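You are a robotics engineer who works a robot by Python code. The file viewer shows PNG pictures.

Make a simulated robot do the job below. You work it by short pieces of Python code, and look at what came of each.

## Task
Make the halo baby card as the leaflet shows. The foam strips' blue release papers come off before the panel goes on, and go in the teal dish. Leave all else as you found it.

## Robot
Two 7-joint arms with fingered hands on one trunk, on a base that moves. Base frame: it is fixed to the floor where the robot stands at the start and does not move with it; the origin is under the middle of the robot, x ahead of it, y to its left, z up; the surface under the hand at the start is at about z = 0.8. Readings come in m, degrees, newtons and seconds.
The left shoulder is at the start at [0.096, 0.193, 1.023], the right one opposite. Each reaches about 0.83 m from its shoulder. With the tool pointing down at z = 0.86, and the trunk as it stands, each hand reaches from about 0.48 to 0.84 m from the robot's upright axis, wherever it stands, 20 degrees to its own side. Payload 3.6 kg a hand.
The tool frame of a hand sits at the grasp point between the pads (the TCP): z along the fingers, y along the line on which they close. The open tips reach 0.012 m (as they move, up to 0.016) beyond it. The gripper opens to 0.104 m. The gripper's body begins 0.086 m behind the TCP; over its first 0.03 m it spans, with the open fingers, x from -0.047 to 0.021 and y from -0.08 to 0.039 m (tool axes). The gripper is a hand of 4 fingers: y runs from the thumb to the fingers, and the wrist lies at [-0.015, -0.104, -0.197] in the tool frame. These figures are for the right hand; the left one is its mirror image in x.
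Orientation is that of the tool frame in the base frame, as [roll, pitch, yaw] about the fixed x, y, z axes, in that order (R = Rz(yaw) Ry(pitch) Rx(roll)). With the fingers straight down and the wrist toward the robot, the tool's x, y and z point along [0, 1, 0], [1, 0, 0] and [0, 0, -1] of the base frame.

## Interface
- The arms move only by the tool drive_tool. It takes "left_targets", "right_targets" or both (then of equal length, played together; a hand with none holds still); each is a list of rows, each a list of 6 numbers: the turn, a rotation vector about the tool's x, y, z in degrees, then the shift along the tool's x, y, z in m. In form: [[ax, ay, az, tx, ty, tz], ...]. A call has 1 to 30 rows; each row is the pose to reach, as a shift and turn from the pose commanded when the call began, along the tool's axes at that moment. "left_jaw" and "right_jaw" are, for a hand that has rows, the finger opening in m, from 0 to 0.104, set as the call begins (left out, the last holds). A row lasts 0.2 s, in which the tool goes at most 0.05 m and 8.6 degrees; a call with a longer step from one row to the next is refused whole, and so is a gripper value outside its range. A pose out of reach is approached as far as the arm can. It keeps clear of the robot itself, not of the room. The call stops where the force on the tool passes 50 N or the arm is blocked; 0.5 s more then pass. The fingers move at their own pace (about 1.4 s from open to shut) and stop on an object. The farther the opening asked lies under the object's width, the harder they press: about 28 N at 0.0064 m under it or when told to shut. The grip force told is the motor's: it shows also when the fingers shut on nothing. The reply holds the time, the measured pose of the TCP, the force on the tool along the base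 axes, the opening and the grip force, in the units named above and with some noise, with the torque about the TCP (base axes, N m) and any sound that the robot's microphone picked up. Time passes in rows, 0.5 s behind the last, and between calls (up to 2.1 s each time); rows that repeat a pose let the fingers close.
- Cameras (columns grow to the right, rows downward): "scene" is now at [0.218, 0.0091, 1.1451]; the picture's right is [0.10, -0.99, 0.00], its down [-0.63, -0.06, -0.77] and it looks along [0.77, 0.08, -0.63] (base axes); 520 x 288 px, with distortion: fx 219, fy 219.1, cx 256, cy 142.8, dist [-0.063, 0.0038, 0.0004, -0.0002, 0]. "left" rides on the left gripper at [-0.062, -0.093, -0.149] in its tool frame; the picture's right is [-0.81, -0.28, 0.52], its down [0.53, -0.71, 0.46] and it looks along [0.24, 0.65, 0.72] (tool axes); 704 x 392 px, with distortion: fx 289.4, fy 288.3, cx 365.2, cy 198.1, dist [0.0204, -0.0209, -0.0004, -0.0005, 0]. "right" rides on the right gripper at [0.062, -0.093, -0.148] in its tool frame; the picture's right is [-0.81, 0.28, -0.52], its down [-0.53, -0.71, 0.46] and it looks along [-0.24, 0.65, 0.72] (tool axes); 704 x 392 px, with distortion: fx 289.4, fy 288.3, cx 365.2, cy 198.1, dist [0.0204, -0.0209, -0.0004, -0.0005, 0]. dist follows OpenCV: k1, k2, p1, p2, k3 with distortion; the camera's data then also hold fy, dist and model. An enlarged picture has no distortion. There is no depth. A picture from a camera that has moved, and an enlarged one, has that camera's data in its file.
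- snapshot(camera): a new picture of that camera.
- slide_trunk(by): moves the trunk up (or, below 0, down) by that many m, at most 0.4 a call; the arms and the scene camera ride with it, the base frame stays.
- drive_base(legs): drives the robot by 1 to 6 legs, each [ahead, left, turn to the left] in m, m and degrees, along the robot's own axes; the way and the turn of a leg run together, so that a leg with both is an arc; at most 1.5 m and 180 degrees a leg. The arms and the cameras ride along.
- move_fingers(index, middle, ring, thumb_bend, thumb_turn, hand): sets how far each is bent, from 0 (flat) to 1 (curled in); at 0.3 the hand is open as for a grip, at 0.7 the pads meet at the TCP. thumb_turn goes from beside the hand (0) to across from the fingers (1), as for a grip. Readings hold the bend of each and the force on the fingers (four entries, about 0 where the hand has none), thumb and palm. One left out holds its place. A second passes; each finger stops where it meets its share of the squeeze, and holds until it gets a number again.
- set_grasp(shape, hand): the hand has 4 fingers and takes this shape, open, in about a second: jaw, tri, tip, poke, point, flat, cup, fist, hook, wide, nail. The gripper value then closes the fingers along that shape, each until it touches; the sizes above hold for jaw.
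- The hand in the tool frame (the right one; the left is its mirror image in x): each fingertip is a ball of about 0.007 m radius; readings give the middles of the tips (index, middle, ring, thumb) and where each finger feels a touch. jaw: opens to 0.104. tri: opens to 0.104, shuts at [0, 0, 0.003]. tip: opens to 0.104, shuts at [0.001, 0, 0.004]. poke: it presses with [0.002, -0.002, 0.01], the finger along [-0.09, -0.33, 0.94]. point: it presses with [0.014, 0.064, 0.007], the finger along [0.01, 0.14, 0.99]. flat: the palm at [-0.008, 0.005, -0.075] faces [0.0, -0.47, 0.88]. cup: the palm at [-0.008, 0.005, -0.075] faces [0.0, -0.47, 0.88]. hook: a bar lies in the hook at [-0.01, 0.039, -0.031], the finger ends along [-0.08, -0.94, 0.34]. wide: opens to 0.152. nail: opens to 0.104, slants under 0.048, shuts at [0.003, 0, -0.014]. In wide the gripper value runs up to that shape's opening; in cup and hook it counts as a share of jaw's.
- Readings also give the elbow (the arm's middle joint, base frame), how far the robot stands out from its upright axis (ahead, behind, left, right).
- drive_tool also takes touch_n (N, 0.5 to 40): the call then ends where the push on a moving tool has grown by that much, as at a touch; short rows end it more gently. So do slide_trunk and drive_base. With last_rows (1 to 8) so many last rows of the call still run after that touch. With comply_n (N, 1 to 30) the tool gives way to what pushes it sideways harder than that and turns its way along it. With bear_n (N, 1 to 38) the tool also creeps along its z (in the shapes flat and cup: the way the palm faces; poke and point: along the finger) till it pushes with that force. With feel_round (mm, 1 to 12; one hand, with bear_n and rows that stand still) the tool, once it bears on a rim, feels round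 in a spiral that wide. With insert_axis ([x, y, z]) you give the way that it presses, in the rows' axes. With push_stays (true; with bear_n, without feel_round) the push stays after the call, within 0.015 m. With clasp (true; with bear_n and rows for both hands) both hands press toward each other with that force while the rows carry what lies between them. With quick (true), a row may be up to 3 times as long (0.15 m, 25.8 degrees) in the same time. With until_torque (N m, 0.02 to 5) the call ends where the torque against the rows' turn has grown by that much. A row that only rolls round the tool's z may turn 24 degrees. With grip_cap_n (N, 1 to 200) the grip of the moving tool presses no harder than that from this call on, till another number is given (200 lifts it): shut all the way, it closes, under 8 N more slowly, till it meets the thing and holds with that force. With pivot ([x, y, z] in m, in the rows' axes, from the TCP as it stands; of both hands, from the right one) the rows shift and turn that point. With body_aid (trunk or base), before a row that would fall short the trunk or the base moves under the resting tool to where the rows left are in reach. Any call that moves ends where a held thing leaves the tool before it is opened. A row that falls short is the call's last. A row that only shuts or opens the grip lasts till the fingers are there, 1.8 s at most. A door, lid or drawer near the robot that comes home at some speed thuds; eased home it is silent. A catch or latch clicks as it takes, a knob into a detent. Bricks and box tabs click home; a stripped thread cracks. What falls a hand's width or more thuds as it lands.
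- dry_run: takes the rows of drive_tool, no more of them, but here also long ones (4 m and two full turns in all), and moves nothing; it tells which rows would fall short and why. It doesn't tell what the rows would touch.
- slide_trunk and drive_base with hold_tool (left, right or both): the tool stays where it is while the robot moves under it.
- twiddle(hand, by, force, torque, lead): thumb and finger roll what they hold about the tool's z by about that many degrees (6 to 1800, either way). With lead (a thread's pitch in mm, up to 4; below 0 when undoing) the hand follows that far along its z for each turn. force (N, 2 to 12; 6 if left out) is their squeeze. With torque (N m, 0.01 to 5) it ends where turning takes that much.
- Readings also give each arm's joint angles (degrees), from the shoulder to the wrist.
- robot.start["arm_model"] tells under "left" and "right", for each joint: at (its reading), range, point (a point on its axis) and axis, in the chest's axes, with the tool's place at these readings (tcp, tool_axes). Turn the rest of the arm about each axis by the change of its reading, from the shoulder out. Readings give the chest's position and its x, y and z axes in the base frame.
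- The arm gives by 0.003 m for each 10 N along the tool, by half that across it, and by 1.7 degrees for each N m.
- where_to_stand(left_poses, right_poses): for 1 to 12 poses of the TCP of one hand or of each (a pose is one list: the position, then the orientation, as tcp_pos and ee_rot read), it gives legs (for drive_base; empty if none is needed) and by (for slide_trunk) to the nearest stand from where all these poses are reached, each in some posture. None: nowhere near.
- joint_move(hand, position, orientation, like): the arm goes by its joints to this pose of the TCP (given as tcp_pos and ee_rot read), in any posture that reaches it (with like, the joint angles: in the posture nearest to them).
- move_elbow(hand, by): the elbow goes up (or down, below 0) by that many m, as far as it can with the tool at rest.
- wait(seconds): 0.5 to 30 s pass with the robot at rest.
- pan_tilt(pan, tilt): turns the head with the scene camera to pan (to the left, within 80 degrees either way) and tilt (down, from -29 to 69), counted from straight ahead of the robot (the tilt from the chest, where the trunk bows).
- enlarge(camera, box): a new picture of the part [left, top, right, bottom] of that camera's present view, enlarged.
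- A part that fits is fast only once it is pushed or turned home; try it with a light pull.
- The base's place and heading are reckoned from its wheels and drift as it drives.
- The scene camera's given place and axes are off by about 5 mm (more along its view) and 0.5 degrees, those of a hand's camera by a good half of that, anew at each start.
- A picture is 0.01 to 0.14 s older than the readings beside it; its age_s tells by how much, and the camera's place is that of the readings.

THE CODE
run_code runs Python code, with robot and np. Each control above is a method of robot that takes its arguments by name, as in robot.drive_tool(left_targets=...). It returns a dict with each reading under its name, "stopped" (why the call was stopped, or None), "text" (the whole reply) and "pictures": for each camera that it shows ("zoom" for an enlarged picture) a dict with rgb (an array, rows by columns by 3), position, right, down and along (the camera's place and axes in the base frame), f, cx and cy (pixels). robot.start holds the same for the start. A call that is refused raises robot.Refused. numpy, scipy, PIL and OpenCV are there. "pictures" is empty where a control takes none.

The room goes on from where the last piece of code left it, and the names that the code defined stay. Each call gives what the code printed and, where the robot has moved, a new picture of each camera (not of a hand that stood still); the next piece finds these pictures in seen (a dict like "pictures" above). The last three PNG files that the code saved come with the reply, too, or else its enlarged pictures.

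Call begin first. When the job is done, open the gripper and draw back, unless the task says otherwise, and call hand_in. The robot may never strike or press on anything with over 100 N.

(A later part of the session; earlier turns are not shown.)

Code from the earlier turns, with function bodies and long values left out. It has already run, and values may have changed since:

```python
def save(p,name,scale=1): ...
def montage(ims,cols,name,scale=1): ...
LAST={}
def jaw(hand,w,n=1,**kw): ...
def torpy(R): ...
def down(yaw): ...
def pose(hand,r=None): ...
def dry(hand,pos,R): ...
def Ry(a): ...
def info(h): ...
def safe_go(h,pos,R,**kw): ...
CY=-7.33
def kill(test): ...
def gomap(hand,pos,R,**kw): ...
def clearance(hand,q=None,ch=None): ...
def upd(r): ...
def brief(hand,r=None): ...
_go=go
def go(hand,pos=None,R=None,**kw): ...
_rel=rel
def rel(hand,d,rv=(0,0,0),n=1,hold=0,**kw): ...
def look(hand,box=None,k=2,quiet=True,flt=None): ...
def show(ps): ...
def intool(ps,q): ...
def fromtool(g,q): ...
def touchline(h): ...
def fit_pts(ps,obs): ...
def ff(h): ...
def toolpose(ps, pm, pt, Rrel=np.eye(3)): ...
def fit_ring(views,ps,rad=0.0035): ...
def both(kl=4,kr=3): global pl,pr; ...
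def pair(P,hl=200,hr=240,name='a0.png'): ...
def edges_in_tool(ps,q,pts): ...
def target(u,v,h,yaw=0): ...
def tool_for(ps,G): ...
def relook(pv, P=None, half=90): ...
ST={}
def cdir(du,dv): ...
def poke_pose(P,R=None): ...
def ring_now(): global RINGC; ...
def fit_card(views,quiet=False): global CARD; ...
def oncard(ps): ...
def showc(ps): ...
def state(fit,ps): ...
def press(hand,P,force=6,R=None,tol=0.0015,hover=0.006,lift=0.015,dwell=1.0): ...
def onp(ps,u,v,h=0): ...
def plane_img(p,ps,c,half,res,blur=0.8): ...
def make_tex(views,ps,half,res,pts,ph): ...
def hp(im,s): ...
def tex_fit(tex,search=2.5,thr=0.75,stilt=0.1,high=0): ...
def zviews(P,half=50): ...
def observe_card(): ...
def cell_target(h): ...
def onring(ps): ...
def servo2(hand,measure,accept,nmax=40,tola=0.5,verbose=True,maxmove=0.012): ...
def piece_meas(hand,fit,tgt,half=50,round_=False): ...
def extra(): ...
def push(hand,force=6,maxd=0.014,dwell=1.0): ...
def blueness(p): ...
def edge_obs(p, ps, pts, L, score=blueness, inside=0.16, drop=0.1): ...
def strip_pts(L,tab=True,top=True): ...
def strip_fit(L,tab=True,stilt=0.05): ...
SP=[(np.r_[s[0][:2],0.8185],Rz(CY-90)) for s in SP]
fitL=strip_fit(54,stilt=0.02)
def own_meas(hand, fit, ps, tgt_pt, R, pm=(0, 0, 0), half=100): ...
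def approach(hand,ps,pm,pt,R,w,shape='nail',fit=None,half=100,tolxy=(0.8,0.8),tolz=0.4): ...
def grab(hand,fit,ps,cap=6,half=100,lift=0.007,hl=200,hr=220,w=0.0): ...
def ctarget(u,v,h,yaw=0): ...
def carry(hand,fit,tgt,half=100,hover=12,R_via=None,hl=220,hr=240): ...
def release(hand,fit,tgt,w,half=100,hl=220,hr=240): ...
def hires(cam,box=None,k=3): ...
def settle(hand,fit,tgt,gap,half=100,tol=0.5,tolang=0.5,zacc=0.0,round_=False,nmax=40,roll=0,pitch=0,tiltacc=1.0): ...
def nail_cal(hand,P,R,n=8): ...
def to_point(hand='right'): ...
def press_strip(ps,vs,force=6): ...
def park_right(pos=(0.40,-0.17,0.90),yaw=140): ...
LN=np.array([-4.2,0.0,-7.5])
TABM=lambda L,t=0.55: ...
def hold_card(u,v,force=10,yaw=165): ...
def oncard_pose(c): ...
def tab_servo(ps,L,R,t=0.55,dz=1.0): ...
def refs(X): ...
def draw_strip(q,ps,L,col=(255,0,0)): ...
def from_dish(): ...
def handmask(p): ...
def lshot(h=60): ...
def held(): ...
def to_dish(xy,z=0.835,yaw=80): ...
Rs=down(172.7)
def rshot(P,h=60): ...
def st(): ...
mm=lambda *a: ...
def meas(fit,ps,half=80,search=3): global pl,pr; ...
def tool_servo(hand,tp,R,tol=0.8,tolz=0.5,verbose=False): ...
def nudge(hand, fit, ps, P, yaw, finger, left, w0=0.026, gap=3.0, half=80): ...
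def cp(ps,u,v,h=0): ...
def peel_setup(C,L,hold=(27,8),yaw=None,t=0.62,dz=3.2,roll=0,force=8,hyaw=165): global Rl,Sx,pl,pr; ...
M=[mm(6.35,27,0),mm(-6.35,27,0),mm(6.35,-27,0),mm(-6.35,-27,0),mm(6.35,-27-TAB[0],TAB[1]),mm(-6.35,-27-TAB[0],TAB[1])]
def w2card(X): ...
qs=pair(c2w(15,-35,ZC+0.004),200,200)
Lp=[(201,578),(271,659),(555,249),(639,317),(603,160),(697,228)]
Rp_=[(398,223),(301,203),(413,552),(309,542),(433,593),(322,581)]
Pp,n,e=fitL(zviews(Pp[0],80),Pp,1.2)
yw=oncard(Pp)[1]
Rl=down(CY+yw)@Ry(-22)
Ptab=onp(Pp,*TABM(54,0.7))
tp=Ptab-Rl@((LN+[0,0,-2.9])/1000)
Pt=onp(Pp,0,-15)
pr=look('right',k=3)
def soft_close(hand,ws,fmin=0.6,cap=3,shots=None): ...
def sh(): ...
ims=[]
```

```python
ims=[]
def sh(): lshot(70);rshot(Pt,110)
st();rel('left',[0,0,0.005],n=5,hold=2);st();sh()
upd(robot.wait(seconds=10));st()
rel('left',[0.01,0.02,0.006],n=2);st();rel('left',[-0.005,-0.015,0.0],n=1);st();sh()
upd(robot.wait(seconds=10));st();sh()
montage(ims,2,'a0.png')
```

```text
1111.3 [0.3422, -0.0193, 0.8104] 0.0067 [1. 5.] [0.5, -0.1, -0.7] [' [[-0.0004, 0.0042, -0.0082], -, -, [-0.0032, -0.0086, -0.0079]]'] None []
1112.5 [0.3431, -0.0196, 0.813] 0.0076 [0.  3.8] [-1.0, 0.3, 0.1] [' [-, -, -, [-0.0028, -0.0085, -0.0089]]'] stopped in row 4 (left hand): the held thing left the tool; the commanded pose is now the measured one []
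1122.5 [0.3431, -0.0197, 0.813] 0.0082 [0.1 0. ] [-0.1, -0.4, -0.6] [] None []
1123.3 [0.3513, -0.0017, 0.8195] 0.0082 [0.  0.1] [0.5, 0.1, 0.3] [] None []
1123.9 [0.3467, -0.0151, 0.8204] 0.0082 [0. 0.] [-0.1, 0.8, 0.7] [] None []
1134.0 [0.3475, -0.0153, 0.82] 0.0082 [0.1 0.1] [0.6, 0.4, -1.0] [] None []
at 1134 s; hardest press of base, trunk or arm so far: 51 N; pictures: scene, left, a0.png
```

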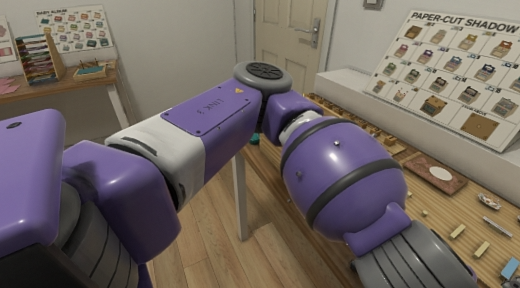

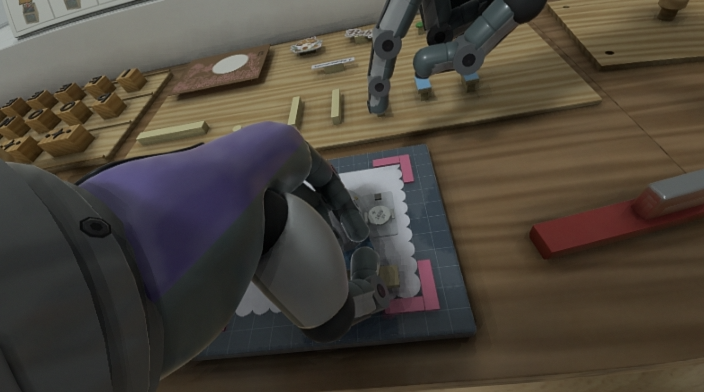

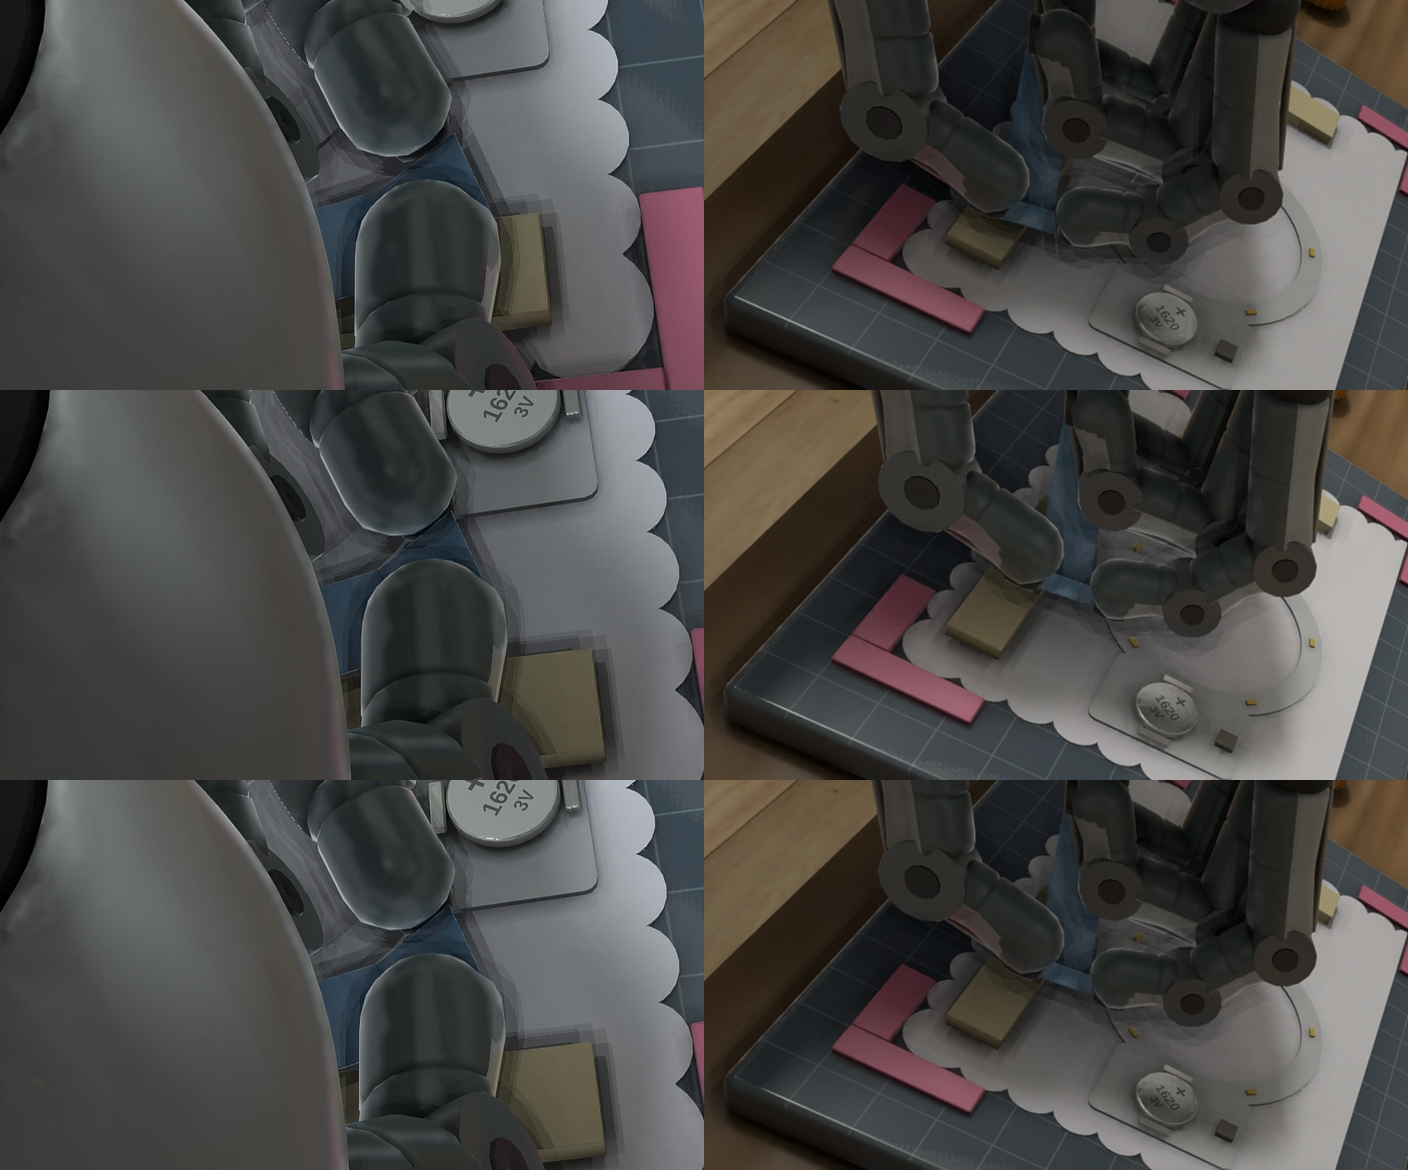

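```python
ims=[];lshot(50)
for d in ([0.025,0.02,0.01],[0.0,0.04,0.0],[0,-0.04,0.015],[0.02,0.0,-0.015],[-0.02,0.03,0.02],[0,-0.03,-0.02]):
    rel('left',d,n=1)
st();lshot(50)
rel('left',[0,0.0,0.0],[0,0,-16],n=2);rel('left',[0,0,0],[5,5,0],n=1);rel('left',[0,0,0],[-5,-5,0],n=1);st();lshot(50)
upd(robot.wait(seconds=15));st();lshot(50)
c,_=pose('left');ims.append(relook(pr,c+[0,0.02,0.01],110))
montage(ims,2,'a0.png')
```

```text
1138.5 [0.3706, 0.0033, 0.8314] 0.0082 [0. 0.] [0.3, -0.2, -0.3] [] None []
1141.1 [0.3699, 0.0046, 0.8301] 0.0082 [0.1 0.1] [0.7, -0.3, -0.2] [] None []
1156.2 [0.3699, 0.0047, 0.8297] 0.0082 [0.  0.1] [-0.4, -0.3, 1.1] [] None []
at 1156 s; hardest press of base, trunk or arm so far: 51 N; pictures: scene, left, a0.png
```

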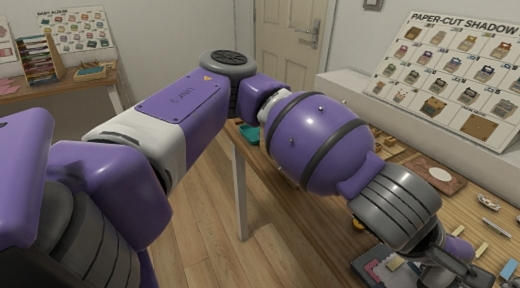

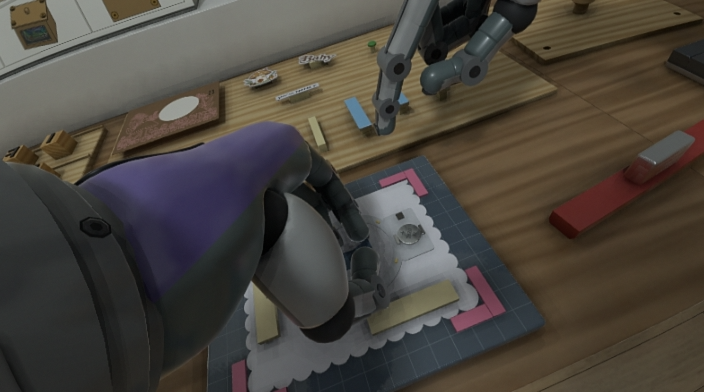

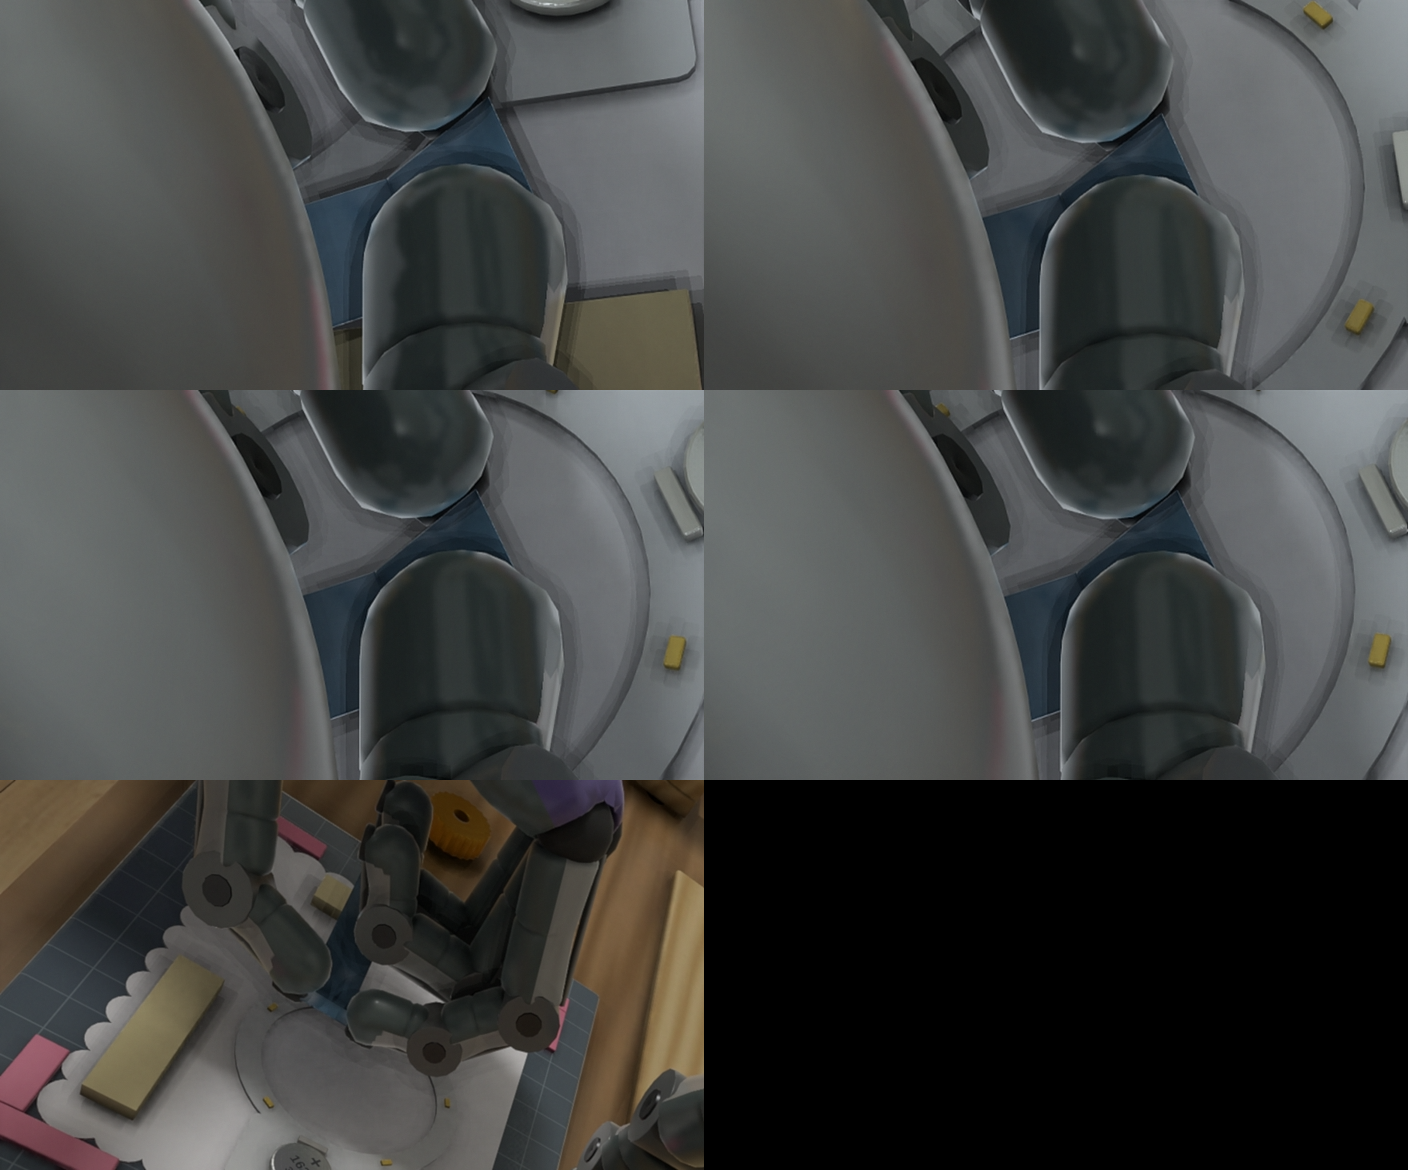

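```python
def blue_at(z): 
    b=blueness(z);return round(float((b>0.2).mean()),4)
def to_dish(xy,R,z=0.835,step=0.015):
    p0,R0=pose('left');b0=blue_at(lshot(40))
    go('left',[0.39,p0[1]+0.02,0.90],R0,step=step);held()
    safe_go('left',[0.42,0.15,1.0],R,step=step);held();b1=blue_at(lshot(40));print('blue',b0,b1)
    if b1<0.3*b0: montage(ims,2,'a0.png');raise RuntimeError('paper?')
    d=dry('left',[xy[0],xy[1],1.0],R).split('\n')[0];print(d)
    _go('left',[xy[0],xy[1],1.0],R,step=step);held();lshot(40)
    _go('left',[xy[0],xy[1],0.89],R,step=step);held()
    _go('left',[xy[0],xy[1],z],R,touch_n=3);held();lshot(40)
ims=[];Rd=down(80)@Ry(-22)
for p_ in ([0.42,0.15,1.0],[0.445,0.535,1.0],[0.445,0.535,0.83]): print(dry('left',p_,Rd).split('\n')[0])
to_dish((0.445,0.535),Rd,z=0.83)
save(hires('left',[200,100,560,392],3),'a1.png');montage(ims,2,'a0.png')
```

```text
every row is in reach
every row is in reach
every row is in reach
[0.3916, 0.0245, 0.8993] [0. 0.] 0.0082 None
[0.4184, 0.1513, 0.9983] [0.1 0.1] 0.0082 None
blue 0.034 0.0286
every row is in reach
left t=1166.2 pos=[0.4437, 0.5351, 1.0033] rot=[179.9, 22.0, 80.0] F=[-0.8, -0.4, -0.2] w=0.0082 gf=0.0 ff=[0.0, 0.1, 0.0, 0.1, 0.0, 0.1]
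   err [-0.0013  0.0001  0.0033]
[0.4437, 0.5351, 1.0033] [0. 0.] 0.0082 None
[0.4472, 0.5356, 0.8903] [0. 0.] 0.0082 None
[0.4436, 0.5344, 0.8305] [0.  0.1] 0.0082 None
at 1171 s; hardest press of base, trunk or arm so far: 51 N; pictures: scene, left, a1.png, a0.png
```

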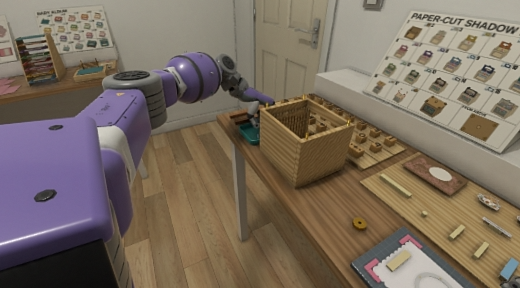

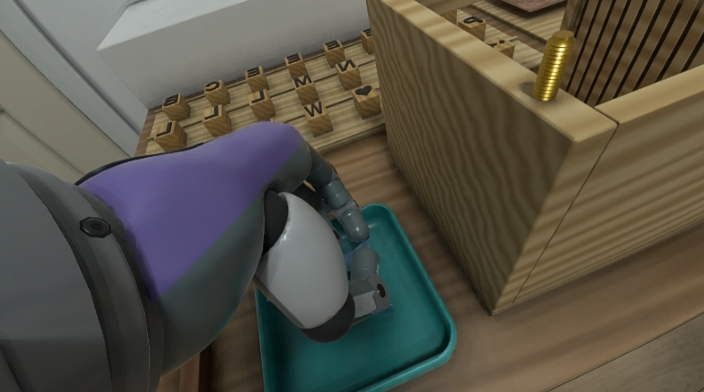

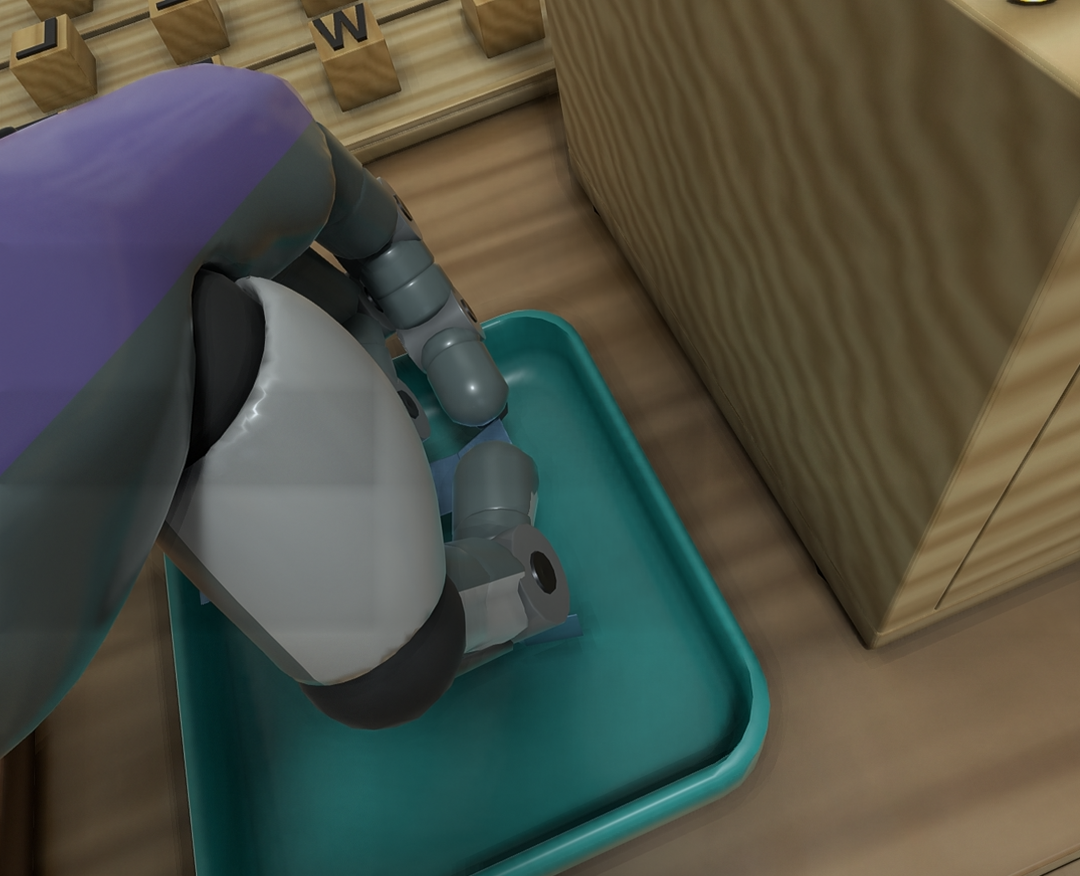

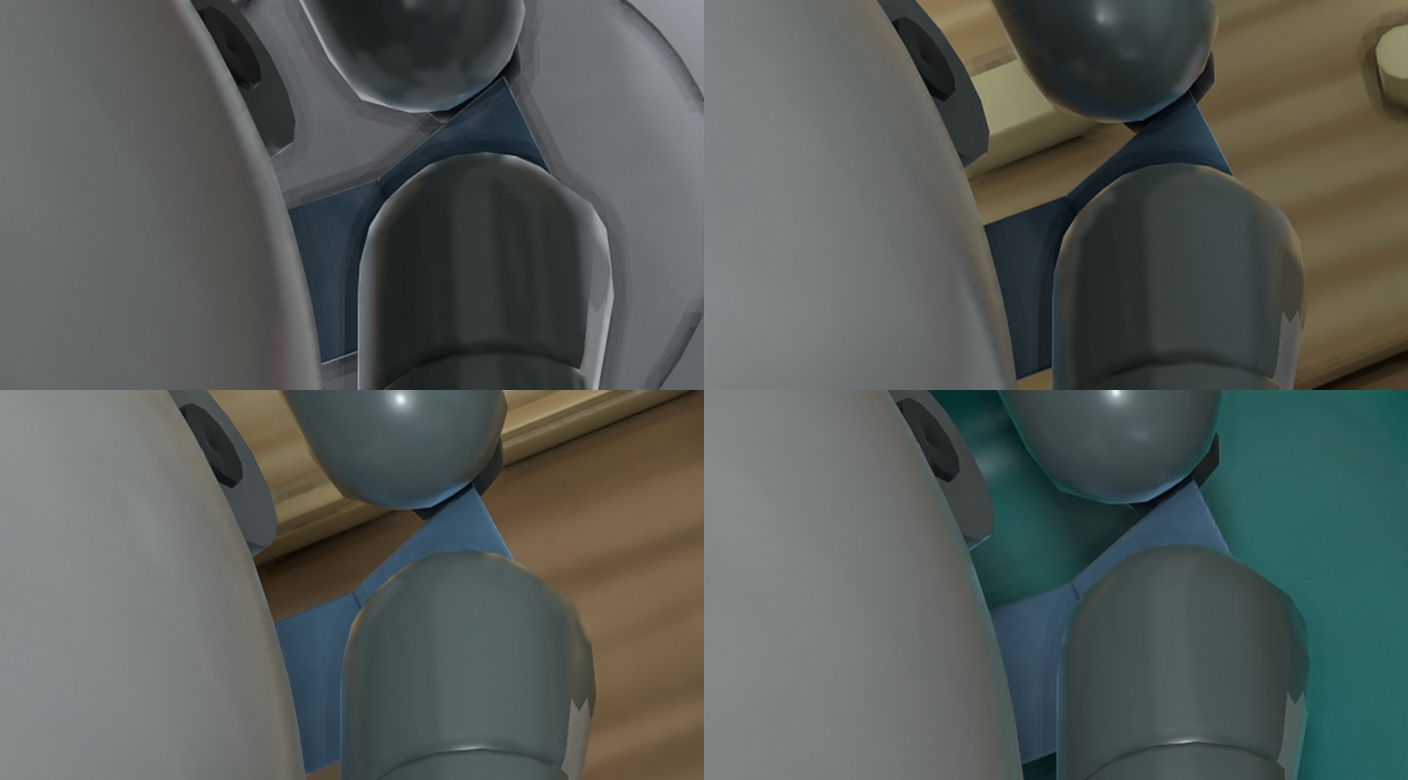

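```python
def drop(dz=0.008):
    _rel('left',[0,0,-dz],n=5,touch_n=2.5);brief('left')
    jaw('left',0.022,6);brief('left')
    _go('left',pose('left')[0]+[0,0.004,0.04]);_go('left',[0.43,0.575,0.95],down(80))
    save(hires('left',[340,180,600,392],3),'a0.png')
drop()
```

```text
left t=1172.6 pos=[0.4451, 0.5339, 0.823] rot=[-179.6, 21.7, 80.1] F=[0.4, 0.1, -0.6] w=0.0082 gf=0.1 ff=[0.0, 0.0, 0.0, 0.0, 0.0, 0.0]
left t=1174.1 pos=[0.445, 0.534, 0.823] rot=[-179.6, 21.7, 80.1] F=[0.03, 0.05, 0.06] w=0.0217 gf=0.1 ff=[0.0, 0.0, 0.1, 0.1, 0.0, 0.0]
at 1176 s; hardest press of base, trunk or arm so far: 51 N; pictures: scene, left, a0.png
```

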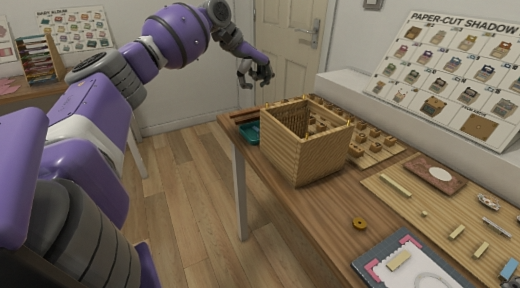

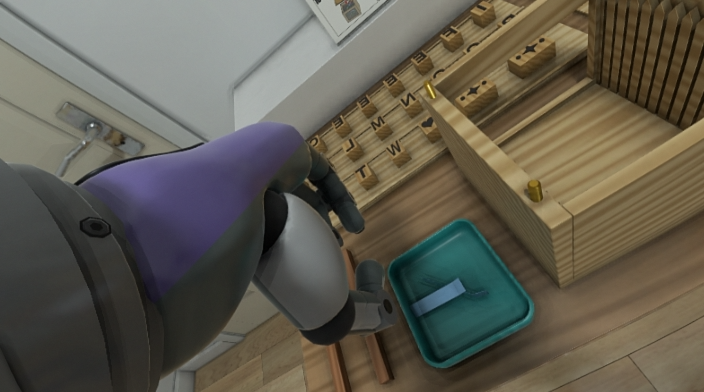

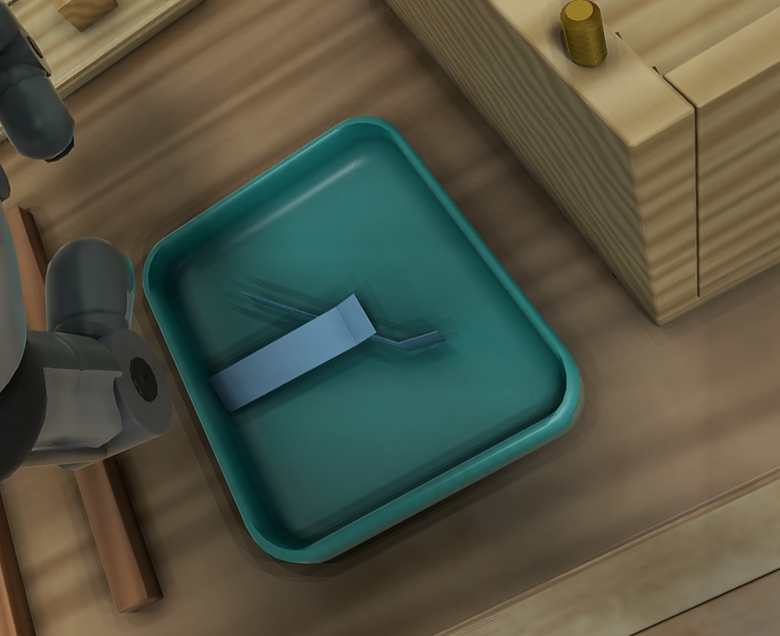

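```python
from_dish()
safe_go('left',[0.48,0.14,0.96],down(50));safe_go('left',[0.50,0.11,0.91],down(50));print(clearance('left'))
rel('right',[0,0,0.01],n=2);upd(robot.set_grasp(shape='nail',hand='right'));jaw('right',0.021,5,grip_cap_n=4)
PT=(3.5,-1.8,-8.3);ps=SP[2]
ok=approach('right',ps,(0,0,0),PT,Rs,0.021,fit=fitL,half=110);print(ok)
both(3,3);pair(ps[0],200,220);brief('right');touchline('right')
p2,n,e=fitL(zviews(ps[0],100),ps);print(show(p2),n,e,(intool(p2,pr)[0]*1000).round(2))
```

```text
left t=1177.3 pos=[0.4316, 0.5734, 1.0341] rot=[180.0, -0.3, 80.1] F=[0.2, 0.2, 0.8] w=0.0218 gf=0.0 ff=[0.1, 0.0, 0.0, 0.1, 0.1, 0.0]
   err [-0.0005 -0.0006  0.0041]
left t=1179.5 pos=[0.4097, 0.333, 1.0266] rot=[-179.9, -0.2, 79.7] F=[0.1, 0.0, 0.9] w=0.0218 gf=0.0 ff=[0.0, 0.0, 0.0, 0.1, 0.1, 0.0]
   err [-0.0003  0.003  -0.0034]
left t=1181.6 pos=[0.4088, 0.097, 1.0316] rot=[-180.0, 0.1, 50.2] F=[-0.1, -1.1, 0.2] w=0.0218 gf=0.0 ff=[0.1, 0.0, 0.0, 0.0, 0.1, 0.0]
   err [-0.0012 -0.003   0.0016]
0.05292628339894727
right [120.1, 29.5, -85.1, 68.9, 112.1, -64.1, -49.8] elbow [0.2896, -0.3215, 1.0242] chest [-0.0129, -0.0013, 1.0598]
   0 [-0.65 -0.16  0.9 ] [ 0.13  0.31 -0.47] [0. 0.] 0.0
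   1 [ 0.71  0.36 -0.18] [-0.14 -0.07  0.02] [0. 0.] -0.3
servo ok after 1 [ 0.71  0.36 -0.18] [-0.14 -0.07  0.02]
True
right t=1194.0 pos=[0.5334, -0.0571, 0.8107] rot=[-179.9, 0.1, 172.7] F=[-0.1, 0.0, -0.3] w=0.0208 gf=0.1 ff=[0.0, 0.0, 0.1, 0.0, 0.0, 0.0]
['right_fingertips: [[0.0036, 0.0173, -0.0133], [-0.0087, -0.0038, -0.0466], [-0.0251, -0.0068, -0.0545], [0.0036, -0.0193, -0.0157]]']
pos [ 0.5272 -0.0573  0.8184] card [ 59.88 156.15] z-card 7.20 yaw-card 0.20 tilt [-0.4 -0.1] 117 0.5982237625809856 [ 4.87 -0.95 -8.27]
at 1194 s; hardest press of base, trunk or arm so far: 51 N; pictures: scene, right, left, a0.png
```

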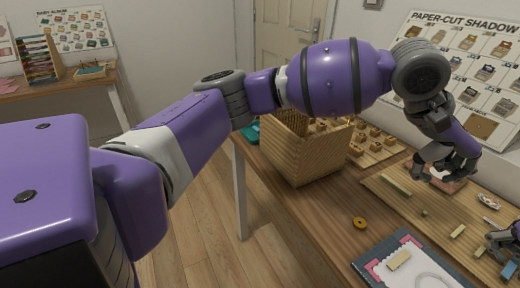

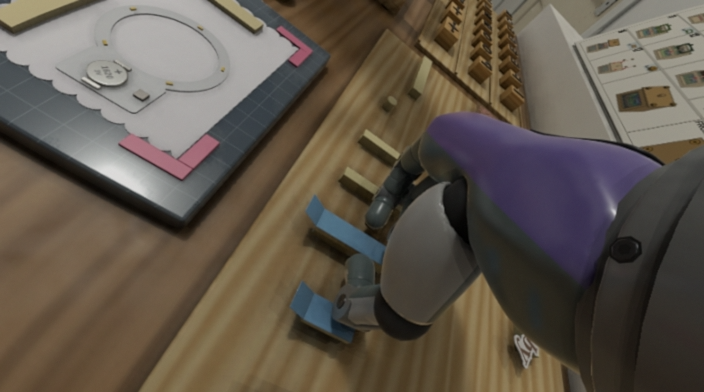

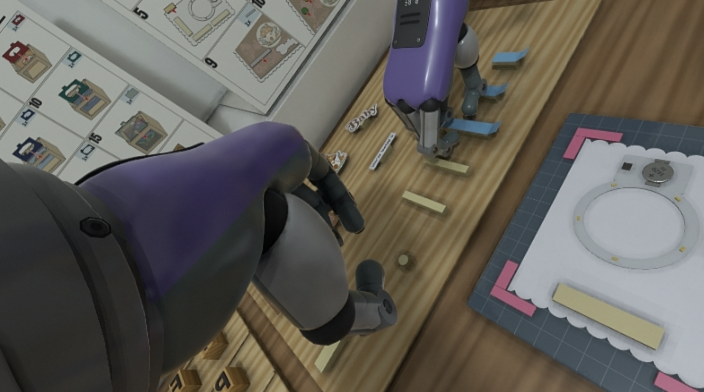

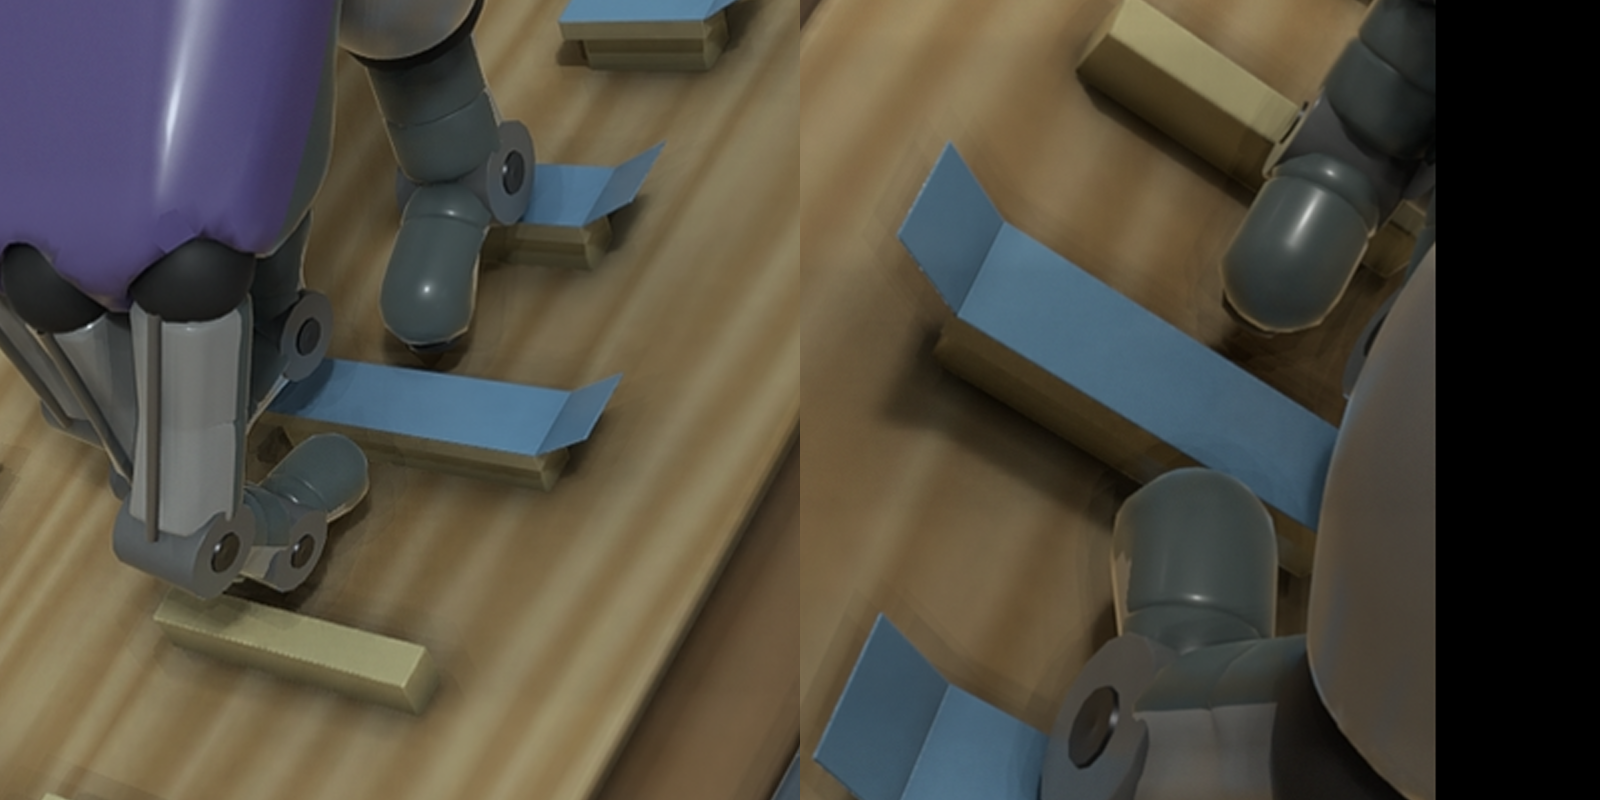

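```python
def killstrip(p,L=0.045): kill(lambda X: abs(p[1][:,0]@(X-p[0]))<0.012 and abs(p[1][:,1]@(X-p[0]))<L)
killstrip(SP[2])
ps,G=grab('right',fitL,SP[2],cap=4,half=110)
```

```text
dropped 6 map points
right t=1197.1 pos=[0.5339, -0.0565, 0.8109] rot=[-179.9, 0.1, 172.7] F=[0.28, 1.43, 0.85] w=0.0069 gf=3.9 ff=[4.8, 0.1, 0.0, 0.0, 2.6, 0.0]
['right_fingertips: [[0.004, 0.0101, -0.0135], [-0.0077, -0.0047, -0.0543], [-0.0248, -0.0059, -0.062], [0.0035, -0.0126, -0.0144]]', 'right_touch: [[0.0016, 0.005, -0.0078], -, -, [-0.0023, -0.0073, -0.0074]]']
pos [ 0.5272 -0.0573  0.8185] card [ 59.92 156.11] z-card 7.27 yaw-card 0.12 tilt [-0.5 -0.4] 99 0.5 in tool [ 4.8 -1.6 -7.7]
right t=1198.0 pos=[0.5315, -0.0554, 0.8164] rot=[-179.9, 0.2, 172.8] F=[-0.02, -0.19, 0.12] w=0.0069 gf=3.8 ff=[3.2, 0.0, 0.0, 0.0, 3.3, 0.1]
['right_fingertips: [[0.0039, 0.0087, -0.013], [-0.0077, -0.0047, -0.0543], [-0.0248, -0.0059, -0.062], [0.0028, -0.013, -0.0156]]', 'right_touch: [[0.0, 0.0031, -0.0086], -, -, [-0.0009, -0.0082, -0.0077]]']
pos [ 0.5262 -0.0584  0.8244] card [ 61.14 155.29] z-card 13.17 yaw-card 3.11 tilt [-1.5  6. ] 106 0.46 in tool [ 5.  -2.6 -6.6]
at 1198 s; hardest press of base, trunk or arm so far: 51 N; pictures: scene, right, a0.png
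```

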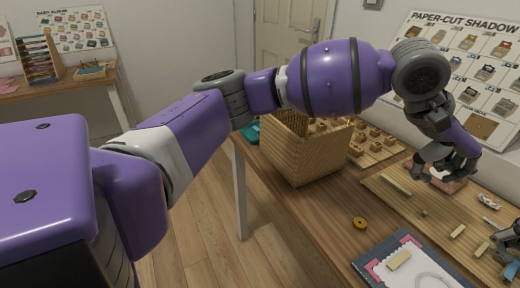

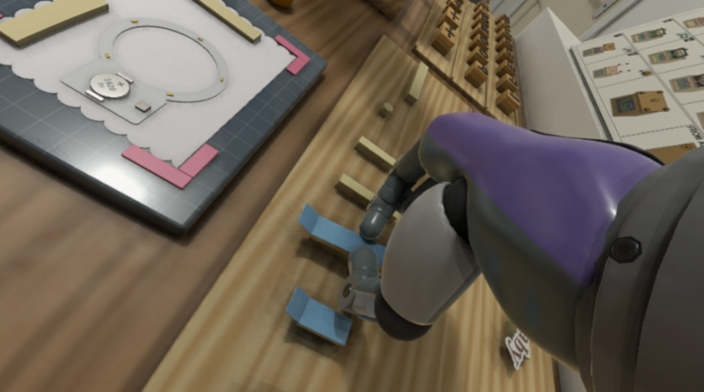

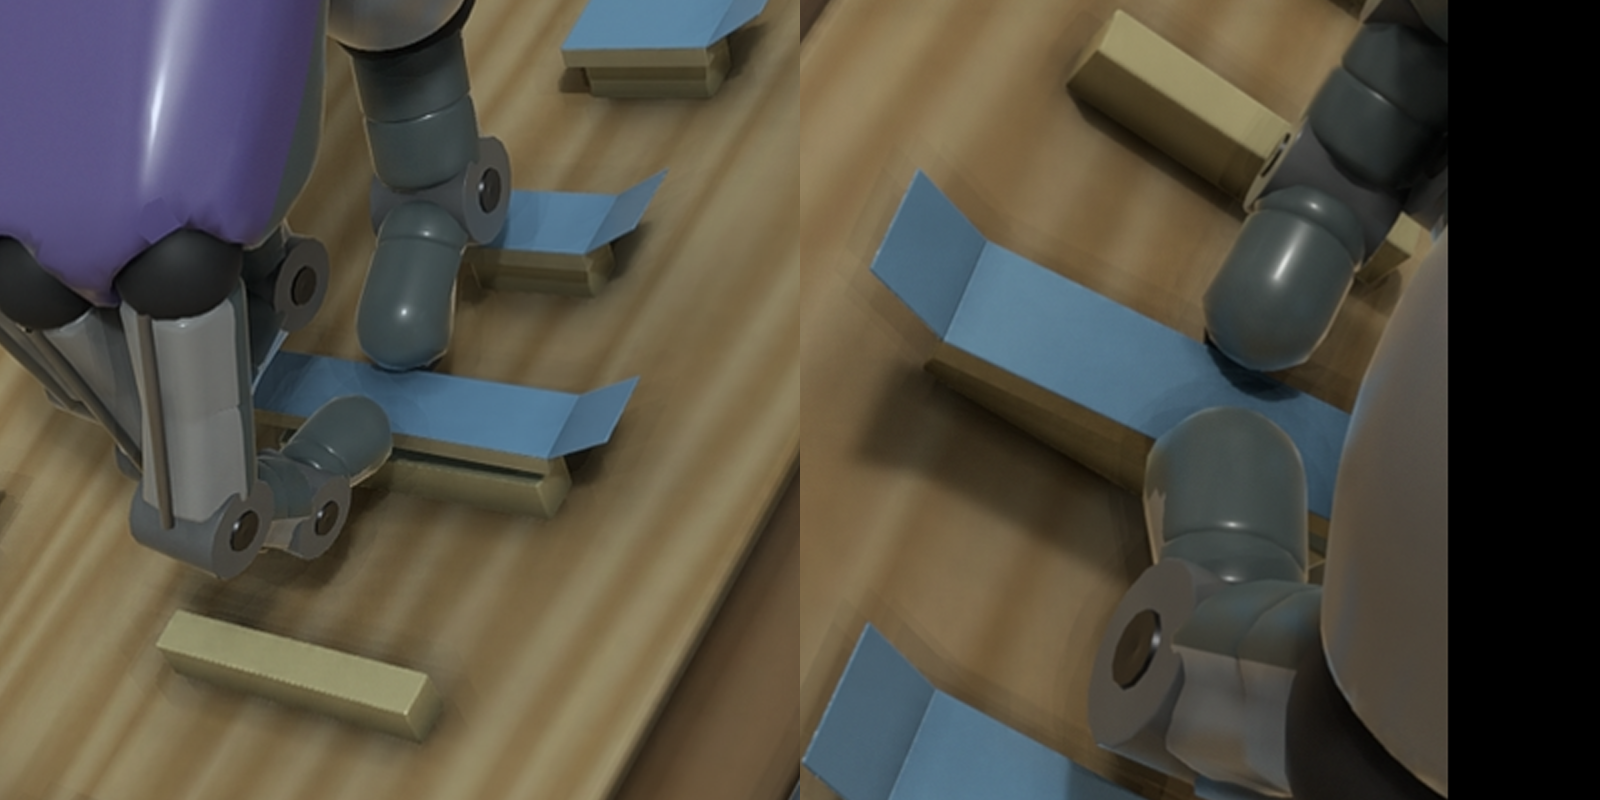

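```python
T=(-30,-40.7,4.0,-90)
rel('right',[0,0,0.035],n=5)
observe_card()
carry('right',fitL,T,half=100);brief('right')
```

```text
left t=1200.7 pos=[0.4214, 0.1596, 0.9428] rot=[179.8, 0.0, 39.7] F=[0.5, -0.2, 0.4] w=0.0218 gf=0.0 ff=[0.1, 0.0, 0.0, 0.0, 0.1, 0.0]
   err [ 0.0014 -0.0004  0.0028]
left clearance 0.043
right [127.7, 14.5, -98.5, 124.2, 54.9, -95.9, 122.8] elbow [0.3092, -0.2441, 1.0596] chest [-0.0145, -0.0001, 1.0627]
card pos [0.3795 0.0221 0.8112] card [ 0.07 -0.51] z-card -0.05 yaw-card -0.04 tilt [ 0.  -0.1] 22 0.11
on card [-30.59 -40.83  14.84] yaw -88.65 tilt [3.2 8.5] 108 0.18 in tool [ 4.9 -2.3 -4.8]
right t=1206.4 pos=[0.3442, 0.0529, 0.8199] rot=[-177.8, -5.7, 79.6] F=[0.1, 0.4, -0.1] w=0.0062 gf=4.1 ff=[3.6, 0.0, 0.0, 0.1, 3.5, 0.0]
at 1206 s; hardest press of base, trunk or arm so far: 51 N; pictures: scene, right, left, a0.png
```

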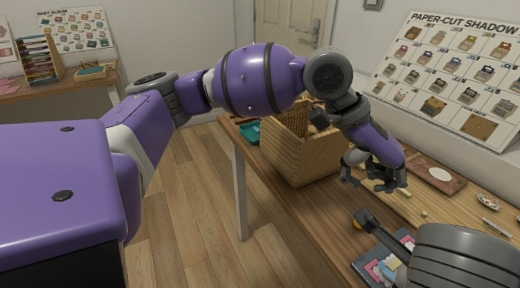

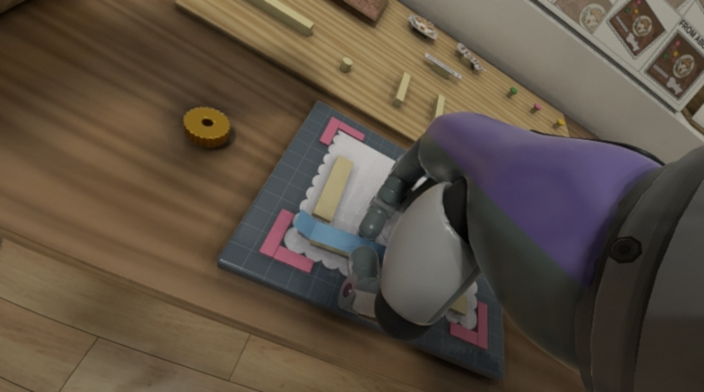

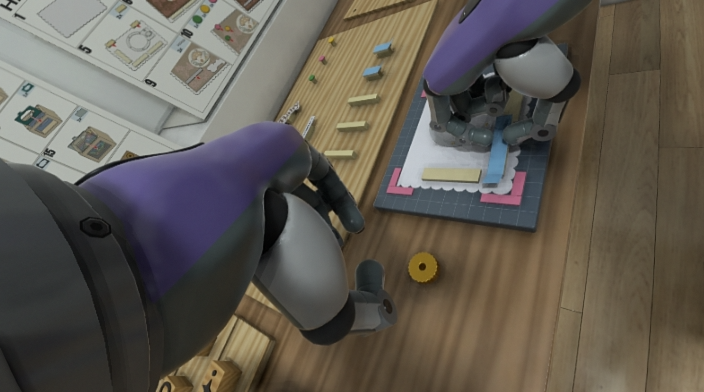

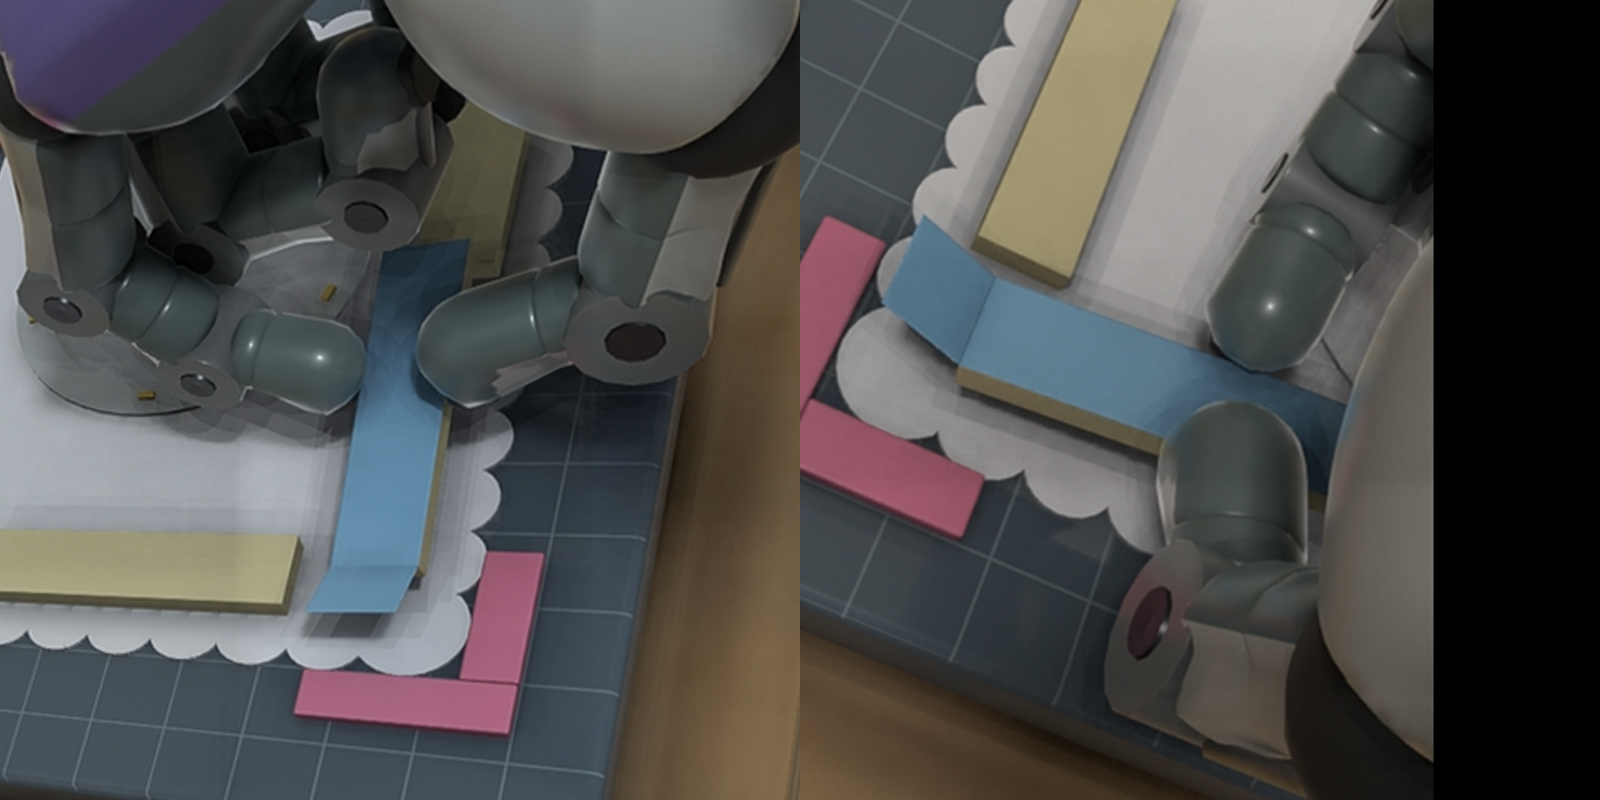

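```python
tp,R=tool_for(ctarget(T[0],T[1],12,T[3]),ST['G']);print(torpy(R));gomap('right',tp,R,step=0.005,astep=3)
ok=settle('right',fitL,T,gap=1.3,half=100,tol=0.5,zacc=0.0,nmax=30);print(showc(ST['ps']),(ST['G'][0]*1000).round(1))
if ok:
    S3=release('right',fitL,T,0.018)
else:
    both(3,3);pair(ST['ps'][0],220,240)
```

```text
[179.5077 -14.4691  78.9002]
   0 [ 0.33 -1.22  1.83] [-0.33  0.09  0.08] [3.5 3.5] 0.8
   1 [-0.26 -0.08  0.72] [-0.15  0.1   0.16] [3.5 3.5] -0.2
   2 [-0.5   0.39  0.77] [-0.17  0.1   0.14] [3.5 3.6] -0.8
   3 [ 0.49 -0.04  1.01] [-0.26  0.16  0.04] [3.6 3.4] 0.0
   4 [-0.5   0.56  0.28] [-0.13  0.05 -0.14] [3.4 3.4] 0.2
   5 [-0.17  0.44 -0.8 ] [ 0.03 -0.14 -4.19] [3.3 3.3] 0.2
   6 [-0.12 -0.22 -0.17] [ 0.01  0.11 -0.15] [3.3 3.3] -0.6
servo ok after 6 [-0.12 -0.22 -0.17] [ 0.01  0.11 -0.15]
on card [-30.12 -40.92   5.13] yaw -90.15 tilt [0.3 0. ] [ 5.4 -2.  -4.7]
before on card [-30.12 -40.92   5.13] yaw -90.15 tilt [0.3 0. ]
right t=1215.4 pos=[0.3444, 0.0543, 0.8113] rot=[-180.0, -14.9, 83.0] F=[0.16, -0.03, -0.03] w=0.0182 gf=0.1 ff=[0.0, 0.0, 0.0, 0.1, 0.0, 0.0]
card pos [0.3794 0.022  0.8111] card [ 0.08 -0.53] z-card -0.10 yaw-card -0.03 tilt [ 0. -0.] 22 0.15
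after on card [-29.94 -40.95   3.96] yaw -90.76 tilt [-1.3 -0.1] 121 0.11
at 1215 s; hardest press of base, trunk or arm so far: 51 N; pictures: scene, right, a0.png
```

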